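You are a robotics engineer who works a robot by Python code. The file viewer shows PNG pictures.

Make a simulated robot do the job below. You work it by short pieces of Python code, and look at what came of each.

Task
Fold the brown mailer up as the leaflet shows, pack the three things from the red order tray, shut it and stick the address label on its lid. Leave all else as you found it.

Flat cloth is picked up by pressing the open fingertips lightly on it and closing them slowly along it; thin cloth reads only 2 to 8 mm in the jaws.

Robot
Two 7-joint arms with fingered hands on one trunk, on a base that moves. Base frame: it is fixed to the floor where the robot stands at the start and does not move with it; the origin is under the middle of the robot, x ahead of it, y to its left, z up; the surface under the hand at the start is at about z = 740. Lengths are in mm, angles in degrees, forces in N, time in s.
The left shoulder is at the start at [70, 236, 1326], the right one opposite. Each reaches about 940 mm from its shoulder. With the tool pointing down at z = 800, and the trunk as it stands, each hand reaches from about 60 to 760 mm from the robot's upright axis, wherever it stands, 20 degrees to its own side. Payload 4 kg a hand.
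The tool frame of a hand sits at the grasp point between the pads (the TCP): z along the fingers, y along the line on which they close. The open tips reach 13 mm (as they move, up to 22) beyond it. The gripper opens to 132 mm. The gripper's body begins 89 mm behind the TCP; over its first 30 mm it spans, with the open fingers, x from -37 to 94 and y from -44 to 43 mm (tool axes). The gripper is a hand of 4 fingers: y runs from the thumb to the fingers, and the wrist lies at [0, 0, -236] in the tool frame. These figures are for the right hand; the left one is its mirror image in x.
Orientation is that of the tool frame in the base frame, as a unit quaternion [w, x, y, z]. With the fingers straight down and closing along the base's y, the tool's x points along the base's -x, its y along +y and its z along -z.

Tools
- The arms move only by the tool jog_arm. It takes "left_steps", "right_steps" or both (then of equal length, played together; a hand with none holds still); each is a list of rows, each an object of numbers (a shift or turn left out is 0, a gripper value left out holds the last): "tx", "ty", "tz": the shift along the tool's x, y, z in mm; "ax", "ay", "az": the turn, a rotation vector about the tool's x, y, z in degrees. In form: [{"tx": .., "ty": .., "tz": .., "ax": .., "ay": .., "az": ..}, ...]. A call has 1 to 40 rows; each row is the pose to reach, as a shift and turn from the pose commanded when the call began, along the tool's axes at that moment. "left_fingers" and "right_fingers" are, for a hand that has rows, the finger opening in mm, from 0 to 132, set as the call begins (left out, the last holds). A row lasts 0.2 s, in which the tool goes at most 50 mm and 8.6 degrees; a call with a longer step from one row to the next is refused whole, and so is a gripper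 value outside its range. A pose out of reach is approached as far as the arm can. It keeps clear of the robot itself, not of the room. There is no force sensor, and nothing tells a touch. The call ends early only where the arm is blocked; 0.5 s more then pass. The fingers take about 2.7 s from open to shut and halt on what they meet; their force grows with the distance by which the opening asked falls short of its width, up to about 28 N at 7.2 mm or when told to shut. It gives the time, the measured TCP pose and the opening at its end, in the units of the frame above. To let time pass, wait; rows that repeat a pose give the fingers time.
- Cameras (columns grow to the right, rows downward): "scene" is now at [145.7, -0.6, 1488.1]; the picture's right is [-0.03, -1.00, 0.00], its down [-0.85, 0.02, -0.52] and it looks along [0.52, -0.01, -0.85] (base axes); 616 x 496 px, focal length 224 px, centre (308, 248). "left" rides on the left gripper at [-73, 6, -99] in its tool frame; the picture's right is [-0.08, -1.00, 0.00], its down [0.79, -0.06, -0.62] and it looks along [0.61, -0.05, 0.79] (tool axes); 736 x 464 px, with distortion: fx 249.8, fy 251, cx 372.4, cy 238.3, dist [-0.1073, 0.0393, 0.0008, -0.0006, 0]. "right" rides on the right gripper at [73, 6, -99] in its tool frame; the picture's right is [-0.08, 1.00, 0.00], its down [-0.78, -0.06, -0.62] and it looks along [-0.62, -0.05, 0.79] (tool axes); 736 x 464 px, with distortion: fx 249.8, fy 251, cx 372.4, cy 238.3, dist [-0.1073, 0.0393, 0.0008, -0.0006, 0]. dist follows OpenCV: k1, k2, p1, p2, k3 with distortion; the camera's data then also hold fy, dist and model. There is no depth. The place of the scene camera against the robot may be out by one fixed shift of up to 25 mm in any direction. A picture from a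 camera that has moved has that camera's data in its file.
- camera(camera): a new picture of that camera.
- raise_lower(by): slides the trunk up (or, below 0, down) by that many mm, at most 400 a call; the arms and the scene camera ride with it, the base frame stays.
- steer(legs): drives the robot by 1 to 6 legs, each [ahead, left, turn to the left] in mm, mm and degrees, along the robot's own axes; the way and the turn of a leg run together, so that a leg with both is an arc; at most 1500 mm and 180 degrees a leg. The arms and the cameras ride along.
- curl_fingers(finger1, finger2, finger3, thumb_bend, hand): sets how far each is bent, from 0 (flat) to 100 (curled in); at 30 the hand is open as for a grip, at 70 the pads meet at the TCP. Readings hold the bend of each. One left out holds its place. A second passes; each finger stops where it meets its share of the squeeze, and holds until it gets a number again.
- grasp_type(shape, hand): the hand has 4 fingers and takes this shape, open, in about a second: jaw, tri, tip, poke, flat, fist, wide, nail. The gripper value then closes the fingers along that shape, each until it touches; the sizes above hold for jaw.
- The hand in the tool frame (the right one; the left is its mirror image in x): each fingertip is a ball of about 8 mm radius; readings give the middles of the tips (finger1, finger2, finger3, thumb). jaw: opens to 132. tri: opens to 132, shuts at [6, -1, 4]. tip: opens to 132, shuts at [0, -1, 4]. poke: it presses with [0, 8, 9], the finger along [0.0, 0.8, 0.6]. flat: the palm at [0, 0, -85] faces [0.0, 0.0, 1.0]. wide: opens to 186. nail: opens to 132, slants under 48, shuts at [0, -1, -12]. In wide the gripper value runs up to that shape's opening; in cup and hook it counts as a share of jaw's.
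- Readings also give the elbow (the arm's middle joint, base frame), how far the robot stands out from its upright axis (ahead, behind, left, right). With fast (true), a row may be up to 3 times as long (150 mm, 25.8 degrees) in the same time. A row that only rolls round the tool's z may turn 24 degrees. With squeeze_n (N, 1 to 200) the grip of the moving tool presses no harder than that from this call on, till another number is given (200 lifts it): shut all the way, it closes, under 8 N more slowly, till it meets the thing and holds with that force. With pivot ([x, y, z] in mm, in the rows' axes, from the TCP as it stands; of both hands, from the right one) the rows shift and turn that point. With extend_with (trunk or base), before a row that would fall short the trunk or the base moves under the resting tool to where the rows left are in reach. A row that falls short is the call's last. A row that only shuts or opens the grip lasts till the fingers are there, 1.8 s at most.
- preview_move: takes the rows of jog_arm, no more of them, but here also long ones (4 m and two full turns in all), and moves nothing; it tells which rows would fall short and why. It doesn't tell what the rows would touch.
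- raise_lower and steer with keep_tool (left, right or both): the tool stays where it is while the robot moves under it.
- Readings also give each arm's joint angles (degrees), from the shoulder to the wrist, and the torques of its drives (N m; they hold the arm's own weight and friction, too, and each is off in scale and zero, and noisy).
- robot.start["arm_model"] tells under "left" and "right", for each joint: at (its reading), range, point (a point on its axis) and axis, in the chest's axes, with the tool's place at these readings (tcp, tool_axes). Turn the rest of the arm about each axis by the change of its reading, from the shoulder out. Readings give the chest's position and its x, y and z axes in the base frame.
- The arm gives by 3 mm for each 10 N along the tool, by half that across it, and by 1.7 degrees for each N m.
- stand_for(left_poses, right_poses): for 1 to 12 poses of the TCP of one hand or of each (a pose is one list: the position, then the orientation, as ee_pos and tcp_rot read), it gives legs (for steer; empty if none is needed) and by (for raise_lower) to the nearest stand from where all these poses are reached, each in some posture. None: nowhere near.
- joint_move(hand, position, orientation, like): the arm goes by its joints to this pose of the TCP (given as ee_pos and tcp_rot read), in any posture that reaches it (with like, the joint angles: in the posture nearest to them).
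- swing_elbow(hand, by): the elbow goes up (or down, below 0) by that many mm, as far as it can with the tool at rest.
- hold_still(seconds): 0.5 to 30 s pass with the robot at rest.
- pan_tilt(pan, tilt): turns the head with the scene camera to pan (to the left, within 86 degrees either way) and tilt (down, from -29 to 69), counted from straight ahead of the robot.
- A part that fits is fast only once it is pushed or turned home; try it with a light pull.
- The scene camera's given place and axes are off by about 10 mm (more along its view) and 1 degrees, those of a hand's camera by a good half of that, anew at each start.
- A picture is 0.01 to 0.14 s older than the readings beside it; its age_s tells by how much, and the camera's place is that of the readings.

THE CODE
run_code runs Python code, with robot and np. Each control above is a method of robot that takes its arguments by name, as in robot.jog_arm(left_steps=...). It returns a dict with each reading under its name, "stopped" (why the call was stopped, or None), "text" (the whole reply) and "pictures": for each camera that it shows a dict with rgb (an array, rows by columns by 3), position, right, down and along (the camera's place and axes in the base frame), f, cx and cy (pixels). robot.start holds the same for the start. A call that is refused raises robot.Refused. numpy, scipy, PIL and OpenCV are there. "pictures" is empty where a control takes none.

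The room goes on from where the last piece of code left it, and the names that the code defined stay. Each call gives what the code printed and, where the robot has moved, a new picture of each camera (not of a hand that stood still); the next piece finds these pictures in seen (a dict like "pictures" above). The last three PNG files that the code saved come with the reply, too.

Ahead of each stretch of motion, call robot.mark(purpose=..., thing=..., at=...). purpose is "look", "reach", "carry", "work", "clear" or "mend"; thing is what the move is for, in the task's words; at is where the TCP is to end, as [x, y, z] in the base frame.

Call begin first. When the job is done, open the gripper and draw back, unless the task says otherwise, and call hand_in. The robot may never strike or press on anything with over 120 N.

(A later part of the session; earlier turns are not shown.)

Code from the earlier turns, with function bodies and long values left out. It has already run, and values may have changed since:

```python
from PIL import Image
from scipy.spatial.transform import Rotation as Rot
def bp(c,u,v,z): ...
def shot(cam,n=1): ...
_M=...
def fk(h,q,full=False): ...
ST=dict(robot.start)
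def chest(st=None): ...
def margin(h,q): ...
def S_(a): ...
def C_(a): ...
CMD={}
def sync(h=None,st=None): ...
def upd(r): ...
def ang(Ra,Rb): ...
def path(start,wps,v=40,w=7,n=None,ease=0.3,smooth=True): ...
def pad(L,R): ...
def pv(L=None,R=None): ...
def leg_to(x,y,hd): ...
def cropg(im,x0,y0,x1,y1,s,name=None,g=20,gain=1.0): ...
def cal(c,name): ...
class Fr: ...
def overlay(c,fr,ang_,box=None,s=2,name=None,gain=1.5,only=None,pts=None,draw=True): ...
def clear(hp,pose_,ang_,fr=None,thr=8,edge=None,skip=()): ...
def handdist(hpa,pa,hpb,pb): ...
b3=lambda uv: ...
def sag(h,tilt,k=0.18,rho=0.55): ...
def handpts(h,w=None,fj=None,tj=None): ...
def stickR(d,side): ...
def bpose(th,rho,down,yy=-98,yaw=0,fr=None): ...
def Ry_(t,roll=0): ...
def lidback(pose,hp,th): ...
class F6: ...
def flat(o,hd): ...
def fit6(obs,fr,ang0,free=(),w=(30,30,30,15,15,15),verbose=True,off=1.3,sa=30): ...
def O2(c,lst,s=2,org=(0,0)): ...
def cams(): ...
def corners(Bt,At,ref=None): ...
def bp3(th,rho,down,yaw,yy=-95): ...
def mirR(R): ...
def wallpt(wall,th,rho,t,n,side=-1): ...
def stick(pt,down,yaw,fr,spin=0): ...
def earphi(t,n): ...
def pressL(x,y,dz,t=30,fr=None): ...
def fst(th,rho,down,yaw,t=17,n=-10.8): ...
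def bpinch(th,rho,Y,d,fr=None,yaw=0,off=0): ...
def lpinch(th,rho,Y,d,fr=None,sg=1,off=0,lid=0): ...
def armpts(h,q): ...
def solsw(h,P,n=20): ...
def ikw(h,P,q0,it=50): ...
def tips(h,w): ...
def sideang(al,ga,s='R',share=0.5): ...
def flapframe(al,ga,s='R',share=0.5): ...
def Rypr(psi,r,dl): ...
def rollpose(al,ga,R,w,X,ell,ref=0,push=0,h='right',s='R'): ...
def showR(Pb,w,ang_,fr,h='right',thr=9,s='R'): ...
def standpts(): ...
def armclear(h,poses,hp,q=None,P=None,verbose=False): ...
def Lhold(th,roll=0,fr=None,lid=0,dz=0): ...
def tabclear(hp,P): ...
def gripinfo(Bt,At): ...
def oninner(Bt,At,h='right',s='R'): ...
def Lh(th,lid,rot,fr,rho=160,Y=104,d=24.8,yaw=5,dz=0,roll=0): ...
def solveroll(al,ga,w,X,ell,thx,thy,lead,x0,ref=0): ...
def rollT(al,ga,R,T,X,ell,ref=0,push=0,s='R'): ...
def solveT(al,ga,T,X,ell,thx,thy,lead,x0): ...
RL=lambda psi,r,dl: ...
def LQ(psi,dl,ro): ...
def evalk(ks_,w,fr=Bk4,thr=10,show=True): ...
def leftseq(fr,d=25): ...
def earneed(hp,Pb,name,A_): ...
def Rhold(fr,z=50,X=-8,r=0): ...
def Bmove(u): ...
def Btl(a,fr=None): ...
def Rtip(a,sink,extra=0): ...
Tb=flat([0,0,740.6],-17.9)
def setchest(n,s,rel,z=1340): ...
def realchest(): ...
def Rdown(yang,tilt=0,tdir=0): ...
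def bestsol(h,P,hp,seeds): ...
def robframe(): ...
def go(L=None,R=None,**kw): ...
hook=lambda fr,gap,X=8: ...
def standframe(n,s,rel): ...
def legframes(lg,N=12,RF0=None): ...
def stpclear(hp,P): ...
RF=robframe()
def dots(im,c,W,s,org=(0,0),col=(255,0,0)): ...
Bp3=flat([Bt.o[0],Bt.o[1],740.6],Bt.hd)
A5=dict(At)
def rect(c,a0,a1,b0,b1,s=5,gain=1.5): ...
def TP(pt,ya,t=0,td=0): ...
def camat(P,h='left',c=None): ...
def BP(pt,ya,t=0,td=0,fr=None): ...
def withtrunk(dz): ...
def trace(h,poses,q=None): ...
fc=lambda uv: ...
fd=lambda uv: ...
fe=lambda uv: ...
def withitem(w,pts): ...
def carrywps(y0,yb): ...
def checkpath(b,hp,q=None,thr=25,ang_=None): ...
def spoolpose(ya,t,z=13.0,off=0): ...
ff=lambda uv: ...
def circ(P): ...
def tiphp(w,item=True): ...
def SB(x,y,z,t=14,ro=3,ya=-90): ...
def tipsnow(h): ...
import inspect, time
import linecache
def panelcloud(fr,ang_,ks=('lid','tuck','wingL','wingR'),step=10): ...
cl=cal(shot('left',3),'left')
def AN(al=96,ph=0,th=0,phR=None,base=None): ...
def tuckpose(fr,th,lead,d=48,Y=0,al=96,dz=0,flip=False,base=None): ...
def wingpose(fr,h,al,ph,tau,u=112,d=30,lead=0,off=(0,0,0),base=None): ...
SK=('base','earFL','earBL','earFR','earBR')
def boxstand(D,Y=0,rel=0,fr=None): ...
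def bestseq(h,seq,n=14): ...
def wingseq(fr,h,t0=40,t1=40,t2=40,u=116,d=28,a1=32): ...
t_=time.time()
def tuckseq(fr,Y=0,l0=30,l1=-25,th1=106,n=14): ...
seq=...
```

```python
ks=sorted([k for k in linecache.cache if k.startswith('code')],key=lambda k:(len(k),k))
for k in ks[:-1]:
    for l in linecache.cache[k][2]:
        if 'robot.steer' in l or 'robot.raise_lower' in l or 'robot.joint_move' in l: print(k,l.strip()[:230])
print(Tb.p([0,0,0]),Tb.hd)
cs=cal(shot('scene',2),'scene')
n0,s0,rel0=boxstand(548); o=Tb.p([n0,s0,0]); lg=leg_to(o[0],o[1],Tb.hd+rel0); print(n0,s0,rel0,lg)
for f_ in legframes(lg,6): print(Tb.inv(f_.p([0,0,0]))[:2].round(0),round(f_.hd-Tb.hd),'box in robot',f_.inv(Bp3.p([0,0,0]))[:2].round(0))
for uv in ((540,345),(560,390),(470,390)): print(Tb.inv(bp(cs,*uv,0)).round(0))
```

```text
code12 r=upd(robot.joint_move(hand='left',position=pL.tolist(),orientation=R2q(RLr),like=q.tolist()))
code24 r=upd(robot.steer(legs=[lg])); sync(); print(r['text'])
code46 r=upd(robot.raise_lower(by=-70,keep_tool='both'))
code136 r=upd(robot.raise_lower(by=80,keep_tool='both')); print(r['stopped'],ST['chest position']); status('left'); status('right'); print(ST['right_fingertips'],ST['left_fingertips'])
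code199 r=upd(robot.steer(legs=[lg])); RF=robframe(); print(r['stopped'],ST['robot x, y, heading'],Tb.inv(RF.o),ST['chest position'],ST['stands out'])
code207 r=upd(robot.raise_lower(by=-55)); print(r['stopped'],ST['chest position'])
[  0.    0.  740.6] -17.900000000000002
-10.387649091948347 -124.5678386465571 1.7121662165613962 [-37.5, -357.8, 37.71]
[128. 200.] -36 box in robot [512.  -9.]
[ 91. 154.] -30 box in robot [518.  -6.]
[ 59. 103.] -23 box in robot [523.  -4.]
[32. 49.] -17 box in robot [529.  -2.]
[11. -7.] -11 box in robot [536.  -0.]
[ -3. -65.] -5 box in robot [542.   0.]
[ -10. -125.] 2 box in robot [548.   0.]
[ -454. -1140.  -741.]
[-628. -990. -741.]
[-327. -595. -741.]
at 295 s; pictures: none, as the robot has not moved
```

```python
f_=legframes(lg,6)[-1]
sq=np.array([(x,y,0) for x in np.linspace(-300,300,40) for y in (-305,305)]+[(x,y,0) for y in np.linspace(-305,305,40) for x in (-300,300)])
im=cropg(cs['rgb'],200,200,616,420,3,gain=1.4).copy(); dots(im,cs,f_.p(sq),3,(200,200)); 
ci=np.array([(300*C_(a),300*S_(a),0) for a in range(0,360,4)]); dots(im,cs,RF.p(ci),3,(200,200),(0,255,0)); Image.fromarray(im).save('a.png')
c0_=cal(robot.start['pictures']['scene'],'scene'); im=cropg(c0_['rgb'],0,0,616,496,2,gain=1.3).copy(); dots(im,c0_,f_.p(sq),2); Image.fromarray(im).save('b.png')
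```

```text
at 295 s; pictures: a.png, b.png
```

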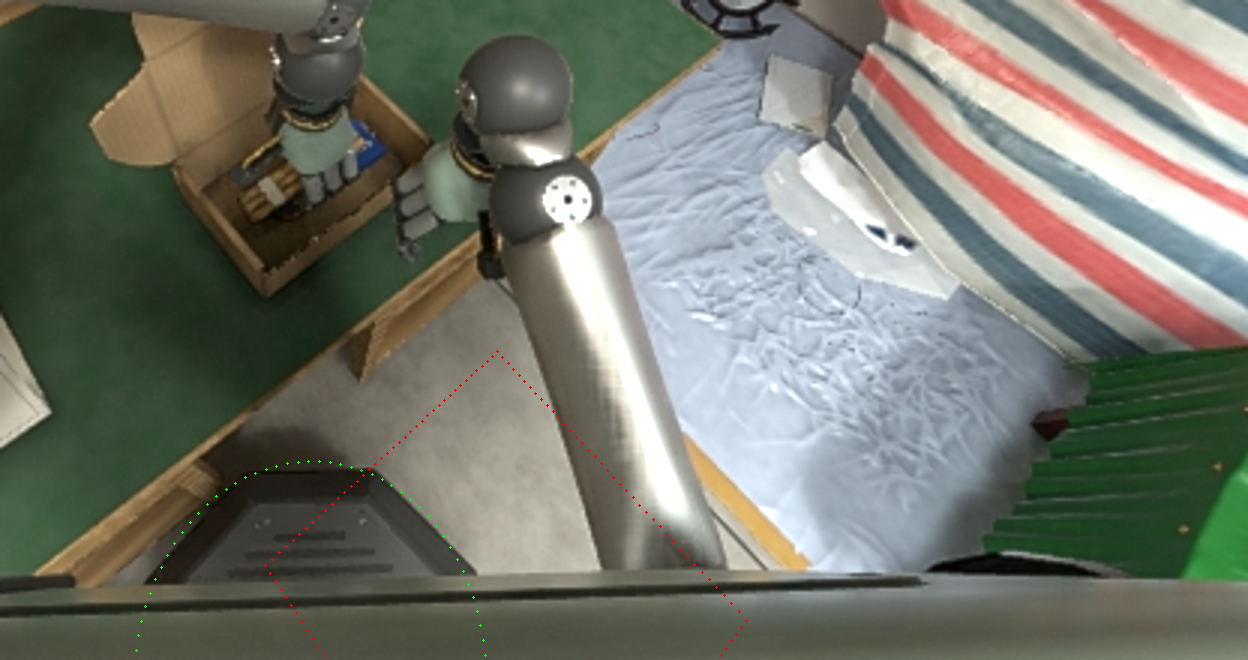

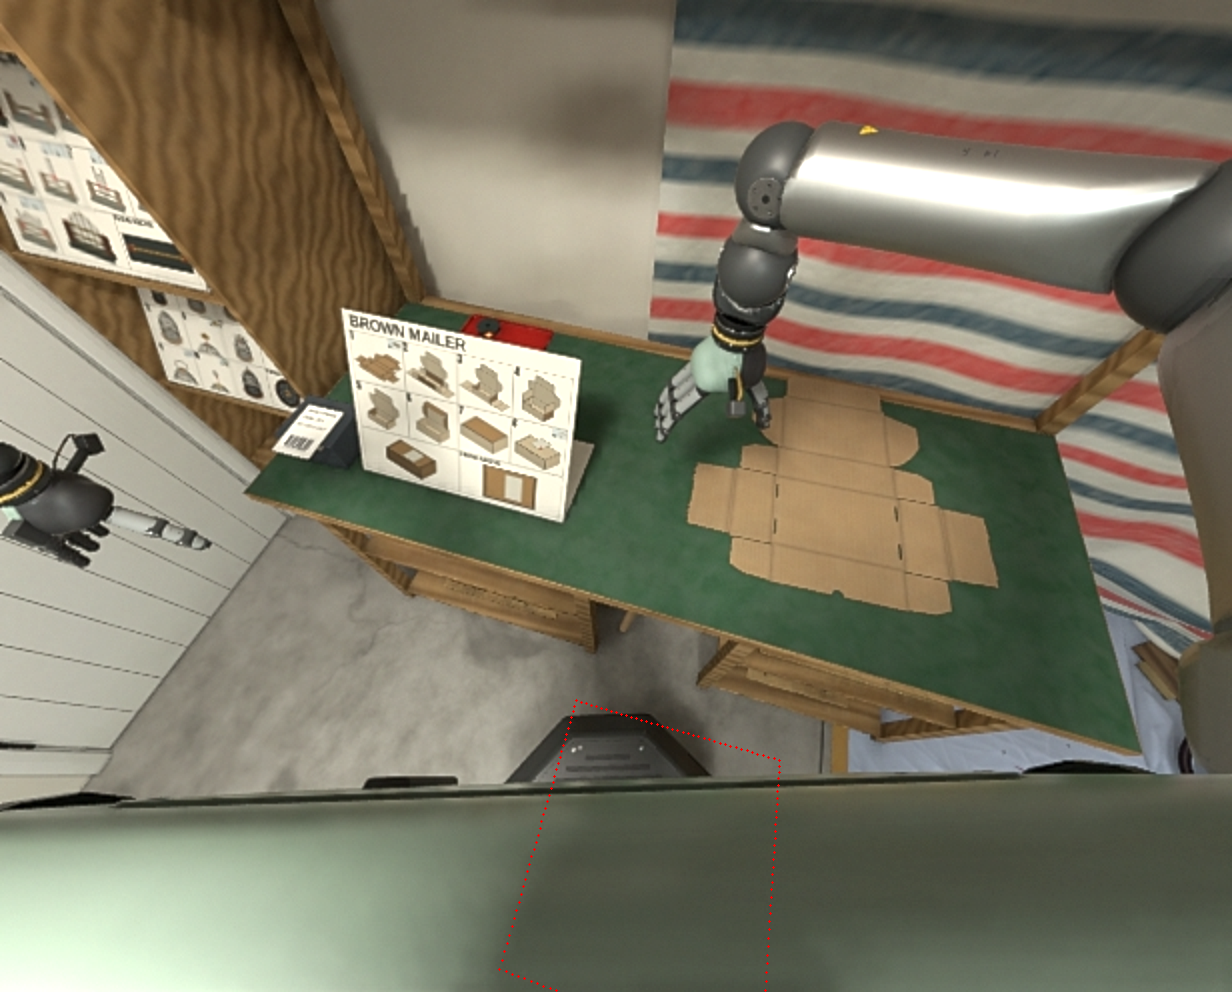

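```python
RF=robframe(); RF2=legframes(lg,6)[-1]; DZ=86
def tonow(P):  # world pose at the new stand -> same pose against the robot as it stands now
    p,R=RF2.ipose(P); return RF.pose(p-[0,0,DZ],R)
def back(P,d,off=(0,0,0)): return (P[0]-d*P[1][:,2]+Bp3.R@np.array(off,float),P[1])
WR0=wingpose(Bp3,'right',96,0,45,116,28); WRpre=back(WR0,110,(-15,-25,0)); print(Bp3.inv(WRpre[0]).round(0))
Rt=tonow(WRpre); print(Bp3.inv(Rt[0]).round(0))
def fkw(h,q): c_,A_=chest(); p,R=fk(h,q); return (c_+A_@p,A_@R)
qR=np.array(ST['right_joint angles']); sol=solsw('right',Rt,12); print([x.round(0) for x in sol])
hp70=handpts('right',70)
for q1 in sol[:3]:
    W=[fkw('right',qR+(q1-qR)*u) for u in np.linspace(0,1,9)]
    print([Bp3.inv(w[0]).round(0).tolist() for w in W])
Rp=path(CMD['right'],[Rt],v=30,w=6.5); print(len(Rp),pv(None,Rp)); print(trace('right',Rp)[::3])
```

```text
[  87. -241.  272.]
[ -44. -259.  186.]
[array([  85.,   36., -106.,   48.,  -62.,   54.,  113.])]
[[-169.0, -62.0, 90.0], [-32.0, -80.0, 110.0], [78.0, -58.0, 133.0], [142.0, -20.0, 134.0], [155.0, -1.0, 110.0], [128.0, -24.0, 80.0], [75.0, -89.0, 74.0], [14.0, -174.0, 108.0], [-44.0, -259.0, 186.0]]
19 right hand would fall short: row 1, 2, 3, 4, 5, 6, 7, 8, 9, 10, 11, 12, 13, 14, 15, 16, 17, 18, 19 (row 1: joint 6 at its end (1 is at the shoulder); short by 10.0 mm and 4.0 degrees; another posture of the arm reaches the last pose; with extend_with the robot
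[([-4, 5, -16, 118, 10, -112, -81], 3, 35), ([-7, 0, -9, 116, 10, -112, -79], 3, 87), ([-7, -6, -2, 113, 10, -112, -74], 3, 135), ([-5, -12, 3, 111, 10, -112, -67], 3, 181), ([-2, -15, 9, 108, 10, -112, -59], 3, 214), ([4, -16, 17, 103, 10, -112, -50], 3, 219), ([16, -17, 26, 95, 10, -112, -38], 3, 183)]
at 295 s; pictures: scene
```

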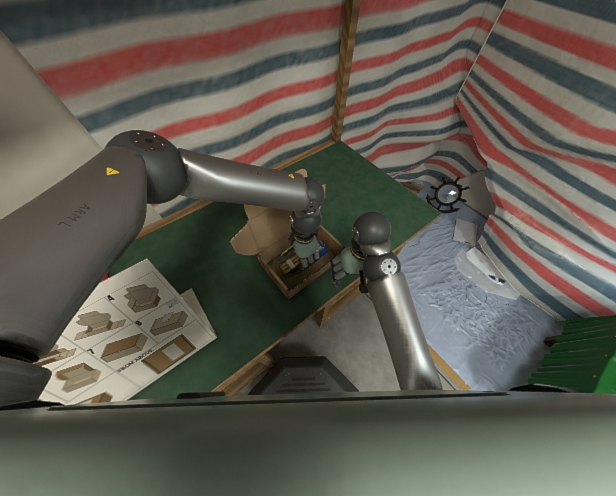

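```python
def RP(pt,ya,t=0,td=0,fr=None): return (fr or RF).pose(np.array([pt[0],pt[1],740.6+pt[2]],float),Rdown(ya,t,td))
print(RF.inv(CMD['right'][0]),RF.inv(Rt[0]), RF.ipose(CMD['right'])[1].round(2), RF.ipose(Rt)[1].round(2))
hpW=handpts('right',70)
for wp in ([RP([490,-215,115],75,32,5),RP([570,-260,150],35,42,45)],[RP([480,-230,105],70,30,10),RP([570,-270,140],30,40,55)],[RP([500,-220,120],80,40,0),RP([580,-260,160],40,48,40)]):
    Rp=path(CMD['right'],wp+[Rt],v=34,w=7.5); print(len(Rp),pv(None,Rp)); tr=trace('right',Rp); print([t for t in tr[::4]],tr[-1])
    print([clear(hpW,P_,A5,Bp3,thr=35,skip=SK) for P_ in Rp if clear(hpW,P_,A5,Bp3,thr=35,skip=SK)])
```

```text
[ 420.2 -157.3  830.3] [ 635.5 -240.9  927.1] [[-1. -0.  0.]
 [-0.  1. -0.]
 [-0. -0. -1.]] [[ 0.1  1.  -0.1]
 [ 0.7  0.   0.7]
 [ 0.7 -0.1 -0.7]]
24 right hand would fall short: row 17, 18, 19, 20, 21, 22, 23, 24 (row 17: the arm would meet the robot's body; short by 4.0 mm and 3.0 degrees; another posture of the arm reaches the last pose; with extend_with the robot looks for a place from which the rows ar
[([-3, 1, -13, 120, 0, -112, -77], 3, 0), ([-9, 4, -10, 125, 15, -92, -83], 19, 0), ([0, -16, 10, 121, 32, -92, -107], 7, 0), ([18, -16, 24, 108, 52, -107, -112], 7, 0), ([35, -20, 52, 97, -13, -112, -48], 3, 34), ([38, -20, 48, 85, -13, -112, -26], 3, 43)] ([44, -18, 51, 74, -13, -112, -13], 3, 53)
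['front:f3.0tip 27-', 'front:f3.0tip 27-', 'front:f3.0tip 29-', 'front:f3.0tip 32-']
23 right hand would fall short: row 7, 16, 17, 18, 19, 20, 21, 22, 23 (row 7: the arm would meet the robot's body; short by 15.0 mm and 5.0 degrees; another posture of the arm reaches the last pose; with extend_with the robot looks for a place from which the rows
[([-4, -1, -10, 120, -3, -112, -76], 3, 1), ([-10, -1, -5, 125, 18, -94, -90], 19, 0), ([2, -13, 10, 119, 41, -97, -110], 10, 0), ([19, -13, 24, 104, 47, -111, -102], 4, 0), ([31, -18, 44, 95, 4, -112, -55], 3, 21), ([35, -18, 41, 85, 4, -112, -34], 3, 53)] ([38, -18, 41, 80, 4, -112, -26], 3, 63)
['front:f3.0tip 30-', 'front:f3.0tip 31-', 'front:f3.0tip 34-']
27 right hand would fall short: row 9 (row 9: the arm would meet the robot's body; short by 10.0 mm and 5.0 degrees; another posture of the arm reaches the last pose; with extend_with the robot looks for a place from which the rows are in reach)
[([-2, 4, -16, 120, 4, -112, -79], 3, 0), ([-9, 9, -14, 126, 13, -90, -81], 18, 0), ([-8, -19, 17, 125, -23, -77, -73], 4, 0), ([15, -20, 44, 109, -81, -75, -13], 3, 27), ([20, 50, -17, 101, -63, -14, 67], 21, 0), ([57, 54, -58, 82, -66, 9, 94], 18, 0), ([80, 43, -91, 59, -65, 38, 107], 19, 0)] ([84, 36, -105, 47, -65, 53, 111], 19, 0)
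['front:f3.0tip 27-', 'front:f3.0tip 27-', 'front:f3.0tip 28-', 'front:f3.0tip 31-']
at 295 s; pictures: scene
```

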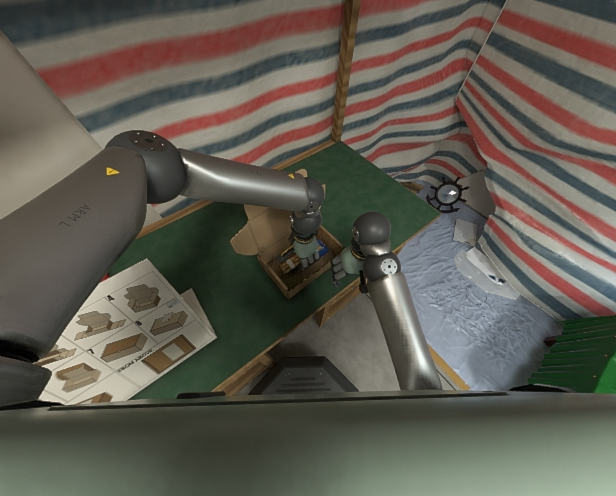

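```python
from scipy.optimize import minimize
from scipy.interpolate import CubicSpline
def jointplan(h,q0,q1,cost_extra=None,nk=2,N=16,x0=None,mg=14):
    q0=np.array(q0,float); q1=np.array(q1,float); T=np.linspace(0,1,nk+2); U=np.linspace(0,1,N+1); rg=_M[h]['rng']
    def Qs(x,U=U): return CubicSpline(T,np.vstack([q0,x.reshape(nk,7),q1]),bc_type='natural')(U)
    def cost(x):
        Q=Qs(x); W=[fkw(h,q) for q in Q]; c=0
        for a,b in zip(W,W[1:]): c+=(np.linalg.norm(a[0]-b[0])/30)**2+(np.degrees(np.arccos(np.clip((np.trace(a[1].T@b[1])-1)/2,-1,1)))/8)**2
        c+=((np.diff(Q,axis=0)/20)**2).sum()
        m=np.minimum(Q-rg[:,0],rg[:,1]-Q)[2:]; c+=(np.maximum(mg-m,0)**2).sum()*0.05
        if cost_extra: c+=sum(cost_extra(w,q) for w,q in zip(W[1:],Q[1:]))
        return c
    x=x0 if x0 is not None else np.array([q0+(q1-q0)*t for t in T[1:-1]]).ravel()
    r=minimize(cost,x,method='L-BFGS-B',options=dict(maxiter=60,eps=0.05)); return (lambda n:Qs(r.x,np.linspace(0,1,n+1))),r.fun
def ex(w,q):
    p=RF.inv(w[0]); e=RF.inv(armpts('right',q)[3])
    return (max(p[1]+190+min(0,(p[0]-480))*0.6,0)/10)**2+(max(e[1]+250,0)/10)**2+(max(830-p[2],0)/10)**2
t_=time.time(); Qf,c_=jointplan('right',qR,sol[0],ex,x0=np.array([[5,20,-30,112,-10,-55,-20],[45,45,-62,85,-52,5,70.]]).ravel()); print(c_,time.time()-t_)
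Q=Qf(12)
for q in Q: w=fkw('right',q); print(q.round(0),RF.inv(w[0]).round(0),RF.ipose(w)[1][:,2].round(2),RF.inv(armpts('right',q)[3]).round(0))
```

```text
48.52850915144074 19.448957204818726
[  -2.    2.  -14.  119.    0. -116.  -78.] [ 417. -161.  831.] [ 0. -0. -1.] [  88. -244.  935.]
[  -2.    7.  -15.  119.  -14. -106.  -52.] [ 455. -191.  828.] [ 0.2 -0.1 -1. ] [  91. -279.  937.]
[ -0.  13. -15. 118. -28. -97. -27.] [ 489. -203.  830.] [ 0.4 -0.2 -0.9] [  99. -313.  943.]
[  3.  19. -17. 116. -41. -87.  -4.] [ 518. -199.  830.] [ 0.5 -0.1 -0.9] [ 117. -347.  953.]
[  8.  25. -20. 112. -51. -75.  17.] [ 544. -191.  829.] [ 0.5 -0.  -0.8] [ 146. -379.  971.]
[ 17.  31. -25. 106. -59. -63.  36.] [ 571. -190.  829.] [ 0.5  0.1 -0.8] [ 187. -409. 1000.]
[ 28.  36. -32.  99. -65. -49.  52.] [ 597. -200.  833.] [ 0.5  0.2 -0.9] [ 229. -434. 1039.]
[ 39.  40. -41.  90. -69. -33.  65.] [ 616. -217.  844.] [ 0.4  0.2 -0.9] [ 265. -452. 1084.]
[ 51.  43. -51.  82. -70. -17.  77.] [ 626. -228.  857.] [ 0.3  0.3 -0.9] [ 292. -461. 1126.]
[ 61.  43. -64.  73. -70.  -0.  87.] [ 626. -227.  866.] [ 0.1  0.5 -0.9] [ 314. -461. 1162.]
[ 69.  42. -77.  65. -68.  17.  97.] [ 623. -222.  877.] [ 0.   0.6 -0.8] [ 333. -452. 1191.]
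[ 77.  39. -92.  57. -65.  36. 105.] [ 625. -225.  894.] [-0.   0.6 -0.8] [ 351. -438. 1218.]
[  85.   36. -106.   48.  -62.   54.  113.] [ 636. -241.  927.] [-0.1  0.7 -0.7] [ 366. -423. 1247.]
at 295 s; pictures: none, as the robot has not moved
```

```python
def jrows(h,Qf,n0=12):
    n=n0
    while True:
        Q=Qf(n); W=[fkw(h,q) for q in Q]; dp=CMD[h][0]-W[0][0]; dR=Rot.from_matrix(CMD[h][1]@W[0][1].T).as_rotvec()
        out=[(w[0]+dp*(1-i/n),Rot.from_rotvec(dR*(1-i/n)).as_matrix()@w[1]) for i,w in enumerate(W)]
        if max(ang(a[1],b[1]) for a,b in zip(out,out[1:]))<8.4 and max(np.linalg.norm(a[0]-b[0]) for a,b in zip(out,out[1:]))<48: return out[1:]
        n+=1
Rp=jrows('right',Qf); print(len(Rp),pv(None,Rp))
print([ (i,clear(hpW,P_,A5,Bp3,thr=30,skip=SK)) for i,P_ in enumerate(Rp) if clear(hpW,P_,A5,Bp3,thr=30,skip=SK)])
Pr=BP([8,-2,32.5],-180,7,0)
Lp=path(Pr,[BP([5,0,70],-180,6,0),BP([-8,15,130],-165,3,0),BP([-25,45,205],-70,12,30)],v=[18,26,30],w=8.2,n=len(Rp))
print(len(Lp),pv(Lp,Rp)); hp48=handpts('left',48); checkpath(Lp,hp48,thr=14)
a,b=pad(Lp,Rp); print([handdist(hp48,x,hpW,y) for x,y in zip(a,b)][::2])
```

```text
26 right hand would fall short: row 13 (row 13: the arm would meet the robot's body; short by 12.0 mm and 4.0 degrees; another posture of the arm reaches the last pose; with extend_with the robot looks for a place from which the rows are in reach)
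[(0, 'front:f3.0 22-'), (1, 'front:f3.0tip 15-, sideR:f3.0tip 29+, spineR:f3.0tip 29-, innerR:f3.0tip 29-'), (2, 'front:f3.0tip 8-, sideR:f3.0tip 12+, spineR:f3.0tip 15-, innerR:f3.0tip 15+'), (3, 'front:f2.0tip 9-, sideR:f3.0tip 10-, spineR:f3.0tip 12-, innerR:f3.0tip 15+'), (4, 'front:f2.0tip 3-, sideR:f2.0tip 4-, spineR:f2.0tip 7-, innerR:f2.0 9+'), (5, 'front:f1.0tip -6-, sideR:f1.0tip -0+, spineR:f1.0 2-, innerR:f1.0 2-'), (6, 'front:f1.0tip 3+, sideR:f1.0tip -8-, spineR:f1.0tip -8-, innerR:f1.0tip -3+'), (7, 'front:f1.0tip 17+, sideR:f1.0tip -3-, spineR:f1.0tip -3-, innerR:f1.0 2+'), (8, 'front:f1.0 30+, sideR:f1.0tip 3-, spineR:f1.0tip 3-, innerR:f1.0 8+'), (9, 'sideR:f1.0tip 10-, spineR:f1.0tip 10-, innerR:f1.0 16+'), (10, 'sideR:f1.0tip 20-, spineR:f1.0tip 20-, innerR:f1.0tip 26+')]
26 right hand would fall short: row 13 (row 13: the arm would meet the robot's body; short by 12.0 mm and 4.0 degrees; another posture of the arm reaches the last pose; with extend_with the robot looks for a place from which the rows are in reach)
26 min margin 11 max err 0 end [108, 1, -116, 100, -73, 10, 154] leaflet 251 (179, 'upper', 1)
   [ 8. -2. 40.] lid:th.2 13+
   [ 7. -2. 48.] lid:th.2 14+
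['f3.2/f3.1 53', 'f3.2/f2.1 62', 'f3.2/f1.2 55', 'f3.1/f1.2 61', 'f3.2/body 68', 'f3.1/cam 77', 'f3.1/cam 89', 'f3.2/cam 109', 'f3.2/cam 134', 'f3.2/cam 157', 'f1.2/cam 176', 'f1.2/cam 197', 'f1.2/th.0tip 203']
at 295 s; pictures: scene
```

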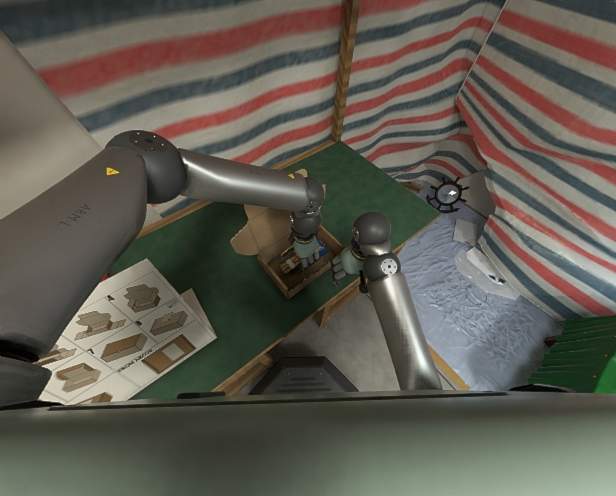

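```python
Lp=path(Pr,[BP([5,0,70],-180,6,0),BP([-8,15,130],-168,3,0),BP([-25,45,205],-88,14,25)],v=[18,26,30],w=8.2)
for wp in ([RP([465,-205,118],65,18,-15),RP([540,-225,135],20,42,-5)],[RP([465,-205,118],70,20,-10),RP([545,-215,135],30,45,0)]):
    Rp=path(CMD['right'],wp,v=34,w=8,n=len(Lp)); print(len(Lp),len(Rp),pv(Lp,Rp)); tr=trace('right',Rp); print(tr[::4],tr[-1])
    print([ (i,clear(hpW,P_,A5,Bp3,thr=25,skip=SK)) for i,P_ in enumerate(Rp) if clear(hpW,P_,A5,Bp3,thr=25,skip=SK)])
    q0=np.array(tr[-1][0],float); print([RF.inv(fkw('right',q0+(sol[0]-q0)*u)[0]).round(0).tolist() for u in np.linspace(0,1,7)])
    a,b=pad(Lp,Rp); print([handdist(hp48,x,hpW,y) for x,y in zip(a,b)][::3])
print(trace('left',Lp)[-1])
```

```text
17 17 every row is in reach
[([-5, -3, -8, 120, -13, -112, -70], 3, 13), ([-2, 9, -16, 123, 5, -107, -61], 8, 0), ([-4, 14, -17, 125, 15, -97, -49], 18, 0), ([-6, 13, -16, 125, 26, -84, -41], 19, 0), ([-6, 13, -20, 123, 33, -73, -29], 21, 0)] ([-6, 13, -20, 123, 33, -73, -29], 21, 0)
[]
[[537.0, -223.0, 876.0], [642.0, -95.0, 932.0], [667.0, 35.0, 948.0], [645.0, 91.0, 904.0], [626.0, 37.0, 848.0], [627.0, -96.0, 846.0], [636.0, -241.0, 927.0]]
['f3.2/f3.1 54', 'f3.2/f3.1 62', 'f3.2/f1.2 74', 'f3.1/f1.2 97', 'f1.2/cam 88', 'f1.1/cam 80']
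17 17 every row is in reach
[([-5, -3, -8, 120, -13, -112, -70], 3, 11), ([-3, 9, -16, 124, 7, -105, -66], 10, 0), ([-6, 12, -15, 126, 17, -93, -58], 18, 0), ([-9, 3, -10, 125, 25, -79, -59], 19, 0), ([-10, 5, -10, 123, 16, -67, -35], 21, 0)] ([-10, 5, -10, 123, 16, -67, -35], 21, 0)
[]
[[547.0, -222.0, 878.0], [642.0, -61.0, 947.0], [646.0, 82.0, 967.0], [611.0, 134.0, 919.0], [597.0, 69.0, 857.0], [612.0, -78.0, 850.0], [636.0, -241.0, 927.0]]
['f3.2/f3.1 54', 'f3.2/f3.1 62', 'f3.2/f1.2 78', 'f3.1/f1.2 97', 'f1.2/cam 98', 'f1.1/cam 86']
([109, -1, -118, 101, -72, 10, 139], 12, 0)
at 295 s; pictures: scene
```

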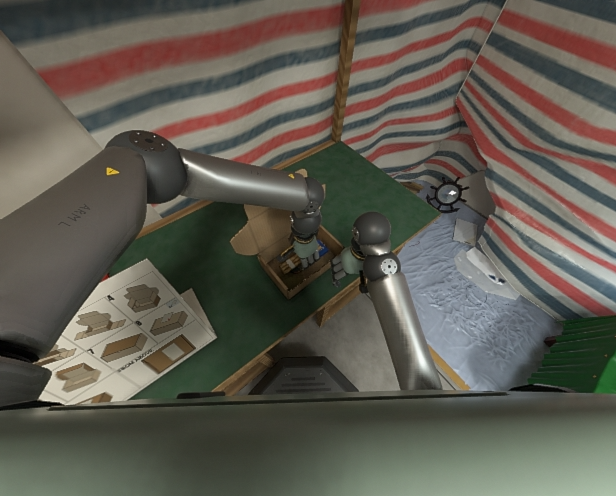

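```python
robot.mark(purpose='clear',thing='dowel bundle',at=[float(x) for x in Lp[-1][0]])
Pr=BP([8,-2,31.8],-180,7,0)
r=go([Pr,Pr],None,lf=48); print(ST['left_fingertips'])
assert ST['left_gripper_width']>42
Lp=path(Pr,[BP([5,0,70],-180,6,0),BP([-8,15,130],-168,3,0),BP([-25,45,205],-88,14,25)],v=[18,26,30],w=8.2)
Rp=path(CMD['right'],[RP([465,-205,118],65,18,-15),RP([540,-225,135],20,42,-5)],v=34,w=8,n=len(Lp))
r=go(Lp,Rp)
cl=cal(shot('left',2),'left'); overlay(cl,Bp3,A5,name='a.png',gain=1.8); print(ST['right_elbow'])
```

```text
left pos [ 485.9 -273.1  774. ] err [ 0.7 -0.8  1.6] rot err [-0.3 -0.  -0. ] w 40.0 q [  83.    0. -118.   76.  -64.   -7.   25.]
[[-22.5, 24.2, 4.3], [-0.3, 24.9, 3.7], [22.7, 23.7, 4.2], [-1.1, -29.8, 2.9]]
Traceback (most recent call last):
  File "code254", line 4, in <module>
    assert ST['left_gripper_width']>42
           ^^^^^^^^^^^^^^^^^^^^^^^^^^^
AssertionError
at 296 s; pictures: scene, left
```

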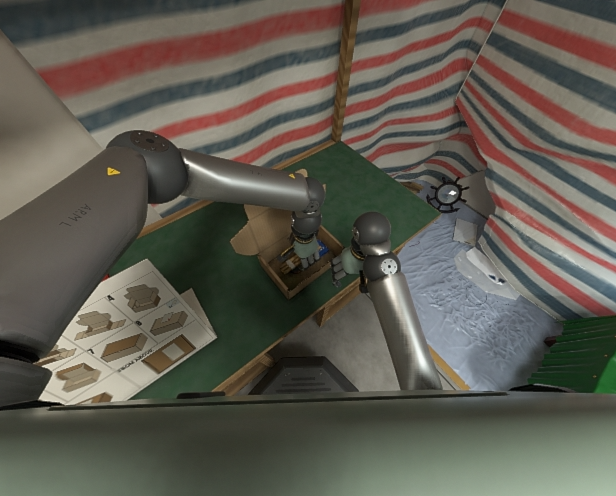

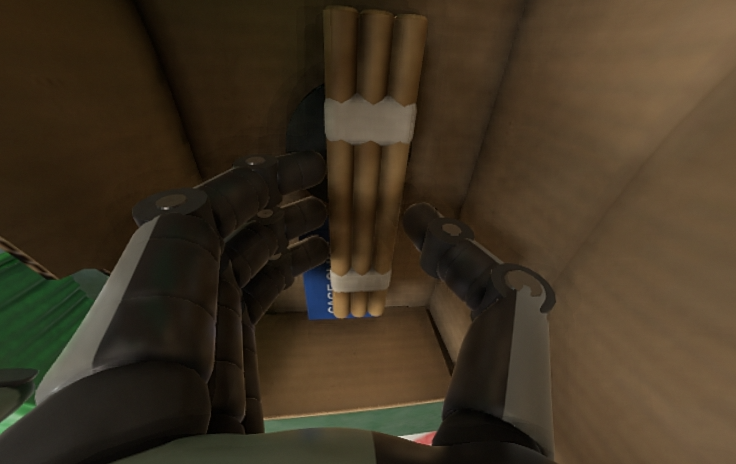

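```python
Lp=path(Pr,[BP([5,0,70],-180,6,0),BP([-8,15,130],-168,3,0),BP([-25,45,205],-88,14,25)],v=[18,26,30],w=8.2)
Rp=path(CMD['right'],[RP([465,-205,118],65,18,-15),RP([540,-225,135],20,42,-5)],v=34,w=8,n=len(Lp))
r=go(Lp,Rp)
cl=cal(shot('left',2),'left'); overlay(cl,Bp3,A5,name='a.png',gain=1.8); print(ST['right_elbow'])
```

```text
left pos [ 467.9 -218.5  945.5] err [ 1.3 -0.6 -0.1] rot err [ 0.  -0.1  0.1] w 47.9 q [ 110.   -2. -119.  102.  -71.   10.  140.]
right pos [ 319.9 -417.8  875.2] err [-0.2 -0.1 -0.4] rot err [-0.1 -0.1  0.2] w 69.9 q [ -7.  14. -19. 123.  27. -72. -25.]
[-39.9, -82.1, 945.2]
at 301 s; pictures: scene, right, left, a.png
```

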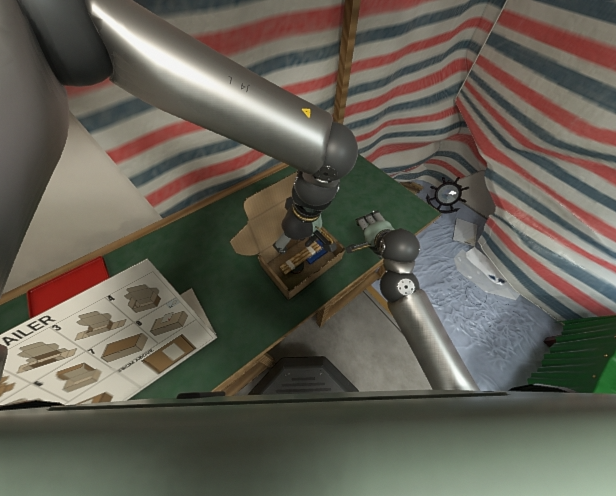

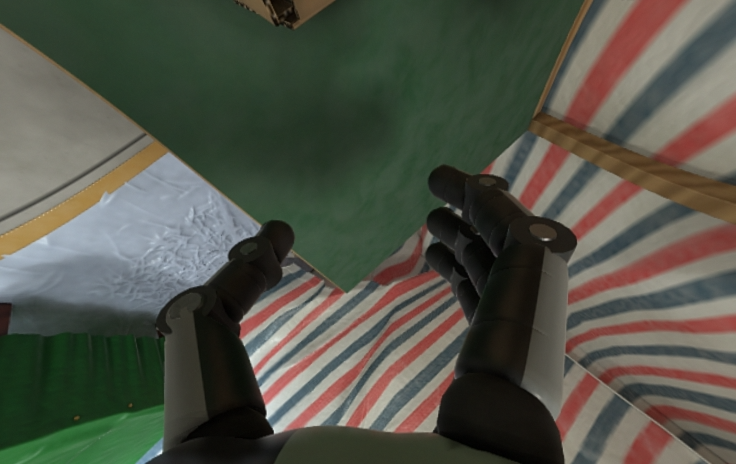

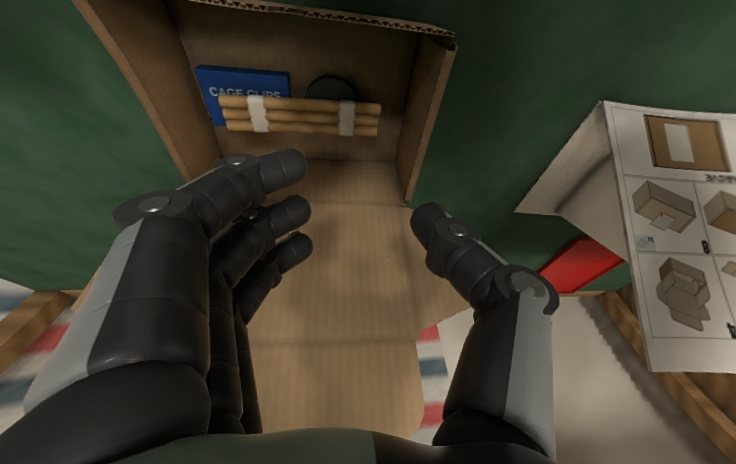

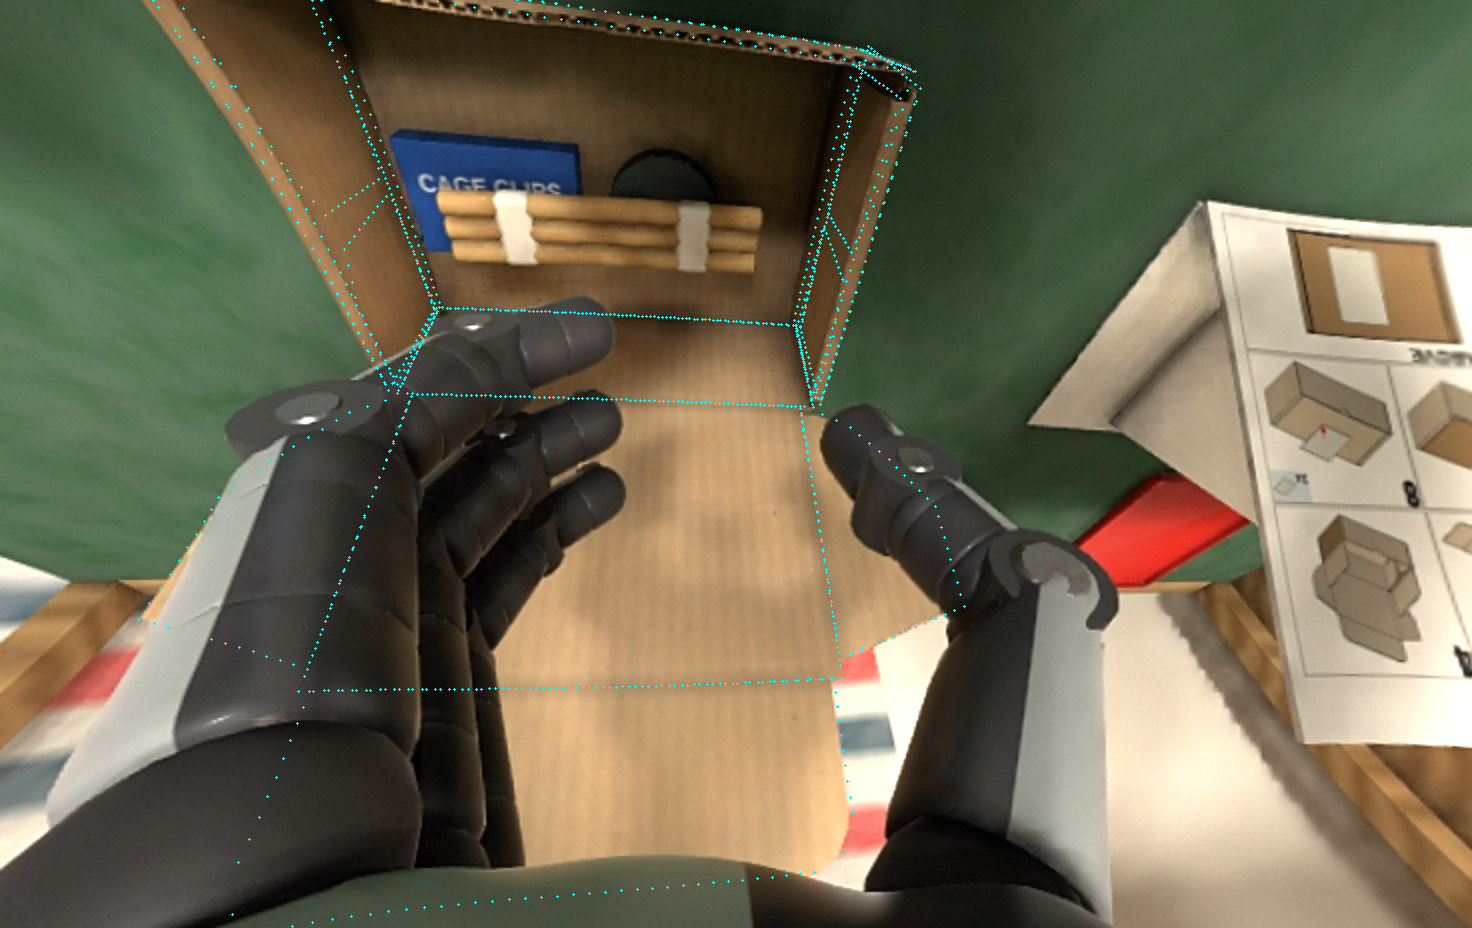

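```python
RF=robframe(); lg=leg_to(o[0],o[1],Tb.hd+rel0)
ok=True
for f_ in legframes(lg,8):
    for h,hp in (('left',hp48),('right',hpW)):
        p,R=RF.ipose(CMD[h]); P_=f_.pose(p+[0,0,DZ],R); s=clear(hp,P_,A5,Bp3,thr=35,skip=SK)
        if s: print(h,s); ok=False
    print(stpclear(hp48,f_.pose(RF.ipose(CMD['left'])[0]+[0,0,DZ],RF.ipose(CMD['left'])[1])),end=' ')
assert ok
robot.mark(purpose='reach',thing="the mailer's tuck flap",at=[float(x) for x in tuckpose(Bp3,0,30)[0]])
r=upd(robot.raise_lower(by=DZ)); print(r['stopped'],ST['chest position'])
r=upd(robot.steer(legs=[lg])); RF=robframe(); sync(); print(r['stopped'],ST['robot x, y, heading'],Tb.inv(RF.o),ST['chest position'],ST['stands out'])
REAL={'c':list(ST['chest position']),'A':[list(a) for a in ST['chest axes']]}
cs=cal(shot('scene',3),'scene'); overlay(cs,Bp3,A5,box=(220,150,400,330),s=6,name='a.png',gain=1.6);
cl=cal(shot('left',3),'left'); overlay(cl,Bp3,A5,name='b.png',gain=1.8);
```

```text
285 292 300 308 316 326 335 346 356 None [181.9, 144.1, 1368.7]
None [-49.1, -108.9, -16.4] [ -13.3 -118.7 -740.6] [-44.0, -113.5, 1370.0] [589.0, 288.0, 300.0, 388.0]
at 306 s; pictures: scene, right, left, a.png, b.png
```

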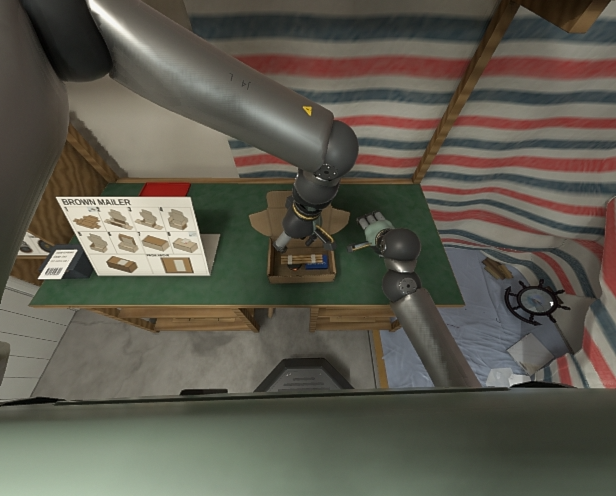

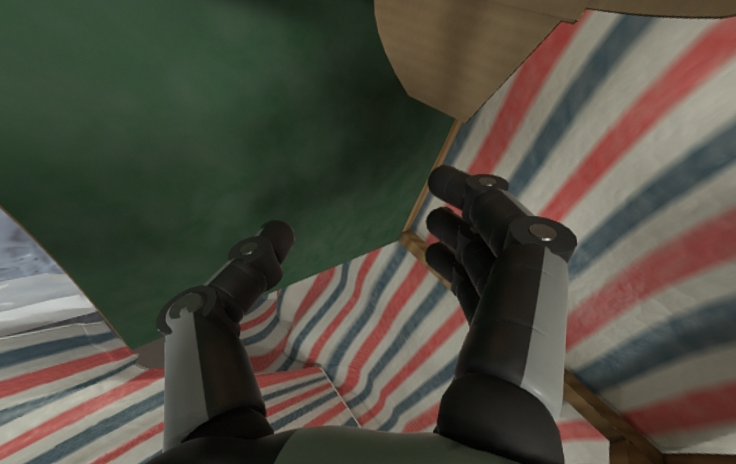

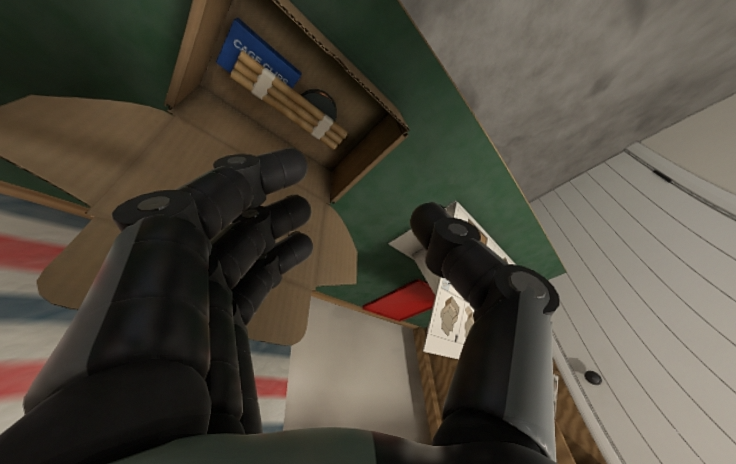

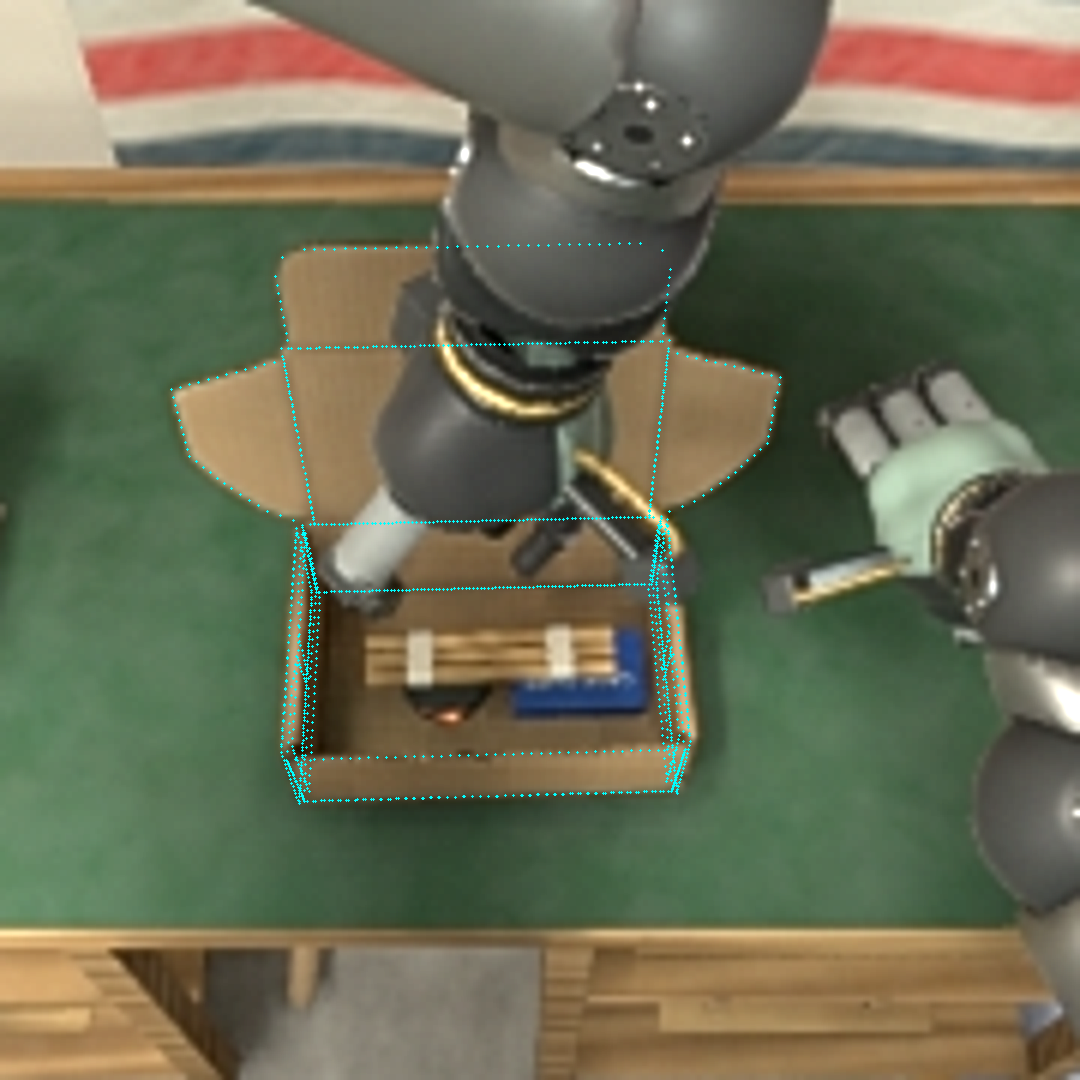

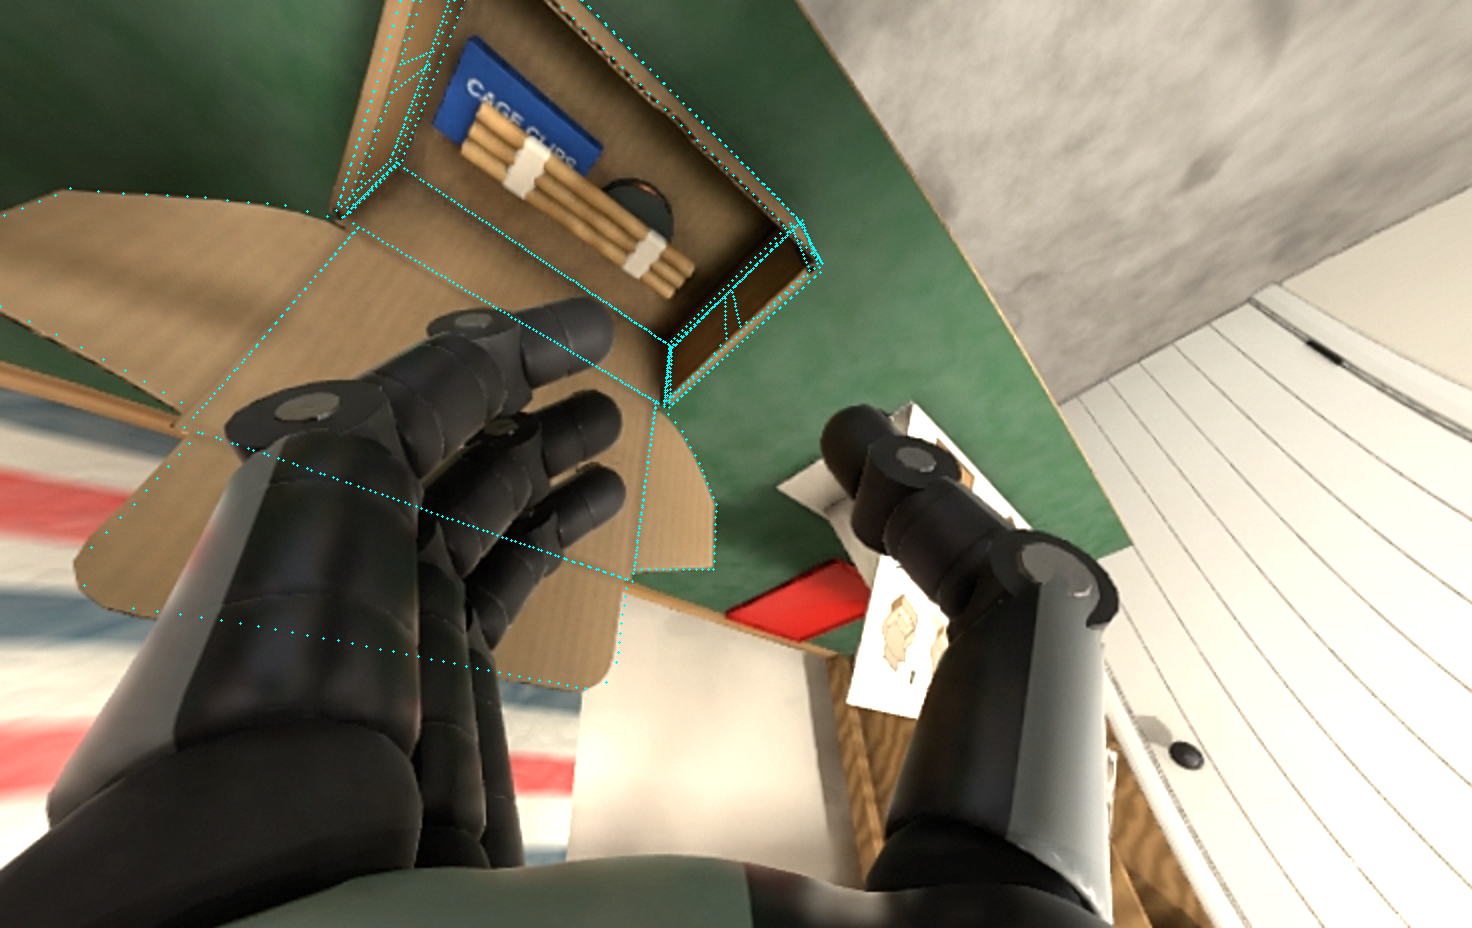

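```python
Bp4=flat(Bp3.p([0.5,-2,0]),Bp3.hd); print(Bp4.o,Bp4.hd,RF.inv(Bp4.o))
hp50=handpts('left',50)
def back(P,d,off=(0,0,0)): return (P[0]-d*P[1][:,2]+Bp4.R@np.array(off,float),P[1])
YT=12
T0=tuckpose(Bp4,0,30,Y=YT)
La=path(CMD['left'],[back(T0,70,(-8,0,-8)),back(T0,25),T0],v=[36,24,12],w=8)
def tuckarc(th0,th1,n,fr=None,Y=YT):
    return [tuckpose(fr or Bp4,th,np.interp(th,[0,35,112],[30,28,-27]),Y=Y,al=np.interp(th,[0,50],[96,94]),dz=np.interp(th,[0,20],[0,-2.5])) for th in np.linspace(th0,th1,n+1)[1:]]
arc=tuckarc(0,112,18)
print(len(La),pv(La+arc)); tr=trace('left',La+arc); print(tr[::4],tr[-1])
for P_ in La: 
    s=clear(hp50,P_,A5,Bp4,thr=14,skip=SK)
    if s: print(Bp4.inv(P_[0]).round(0),s)
print(max(ang(a[1],b[1]) for a,b in zip(arc,arc[1:])))
```

```text
[ 478.  -270.2  740.6] -16.187833783438606 [551.2  -5.9 740.6]
13 every row is in reach
[([110, 0, -118, 100, -71, 9, 141], 13, 0), ([107, 8, -111, 95, -72, 0, 155], 12, 0), ([96, 12, -101, 87, -75, -17, 165], 7, 0), ([85, 11, -93, 78, -75, -26, 154], 9, 0), ([55, 19, -71, 99, -64, -76, 135], 20, 0), ([72, 22, -113, 106, -4, -83, 115], 32, 0), ([80, 12, -133, 104, 10, -88, 122], 14, 0), ([81, 3, -143, 98, 7, -94, 137], 4, 0)] ([79, 0, -144, 94, -6, -96, 150], 3, 0)
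6.115555555555558
at 306 s; pictures: scene
```

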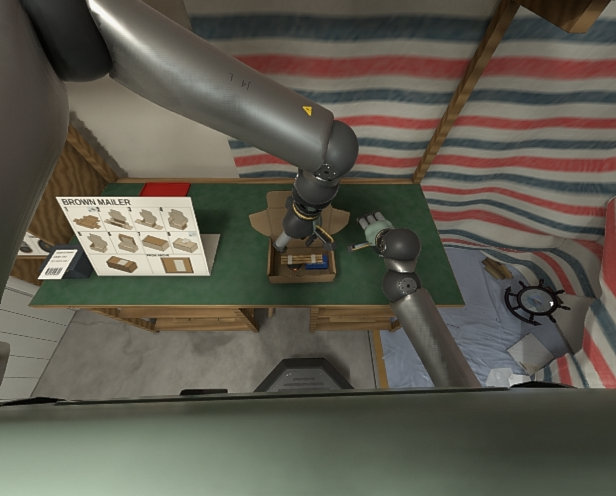

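```python
WR0=wingpose(Bp4,'right',96,0,45,116,28); WRpre=back(WR0,95,(-8,-10,0))
for wp in ([],[BP([40,-215,255],5,30,20,Bp4)],[BP([30,-190,270],0,25,10,Bp4)]):
    Rp=path(CMD['right'],wp+[WRpre],v=30,w=7.5); print(len(Rp),pv(None,Rp)[:200]); tr=trace('right',Rp); print(tr[::3],tr[-1])
print(Bp4.inv(CMD['right'][0]),ST['right_elbow'])
```

```text
12 every row is in reach
[([-5, 6, -9, 122, 15, -77, -23], 22, 0), ([9, -10, 7, 112, 18, -96, -38], 13, 0), ([26, -12, 19, 95, 19, -112, -38], 3, 0), ([36, -20, 41, 84, -9, -112, -17], 3, 40)] ([41, -19, 47, 76, -9, -112, -14], 3, 49)
13 every row is in reach
[([-5, 8, -12, 122, 18, -77, -22], 22, 0), ([8, -7, 2, 115, 20, -93, -31], 16, 0), ([24, -9, 10, 99, 34, -109, -42], 6, 0), ([36, -19, 37, 85, -5, -112, -18], 3, 25), ([42, -17, 45, 74, -5, -112, -16], 3, 42)] ([42, -17, 45, 74, -5, -112, -16], 3, 42)
13 every row is in reach
[([-2, 14, -19, 122, 27, -79, -22], 22, 0), ([11, 8, -17, 116, 31, -98, -17], 17, 0), ([22, -5, 0, 102, 33, -111, -28], 4, 0), ([33, -20, 35, 89, -10, -112, -10], 3, 27), ([42, -19, 47, 76, -10, -112, -12], 3, 47)] ([42, -19, 47, 76, -10, -112, -12], 3, 47)
[ -11.3 -221.7  219.8] [-81.8, -431.3, 1033.2]
at 306 s; pictures: scene
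```

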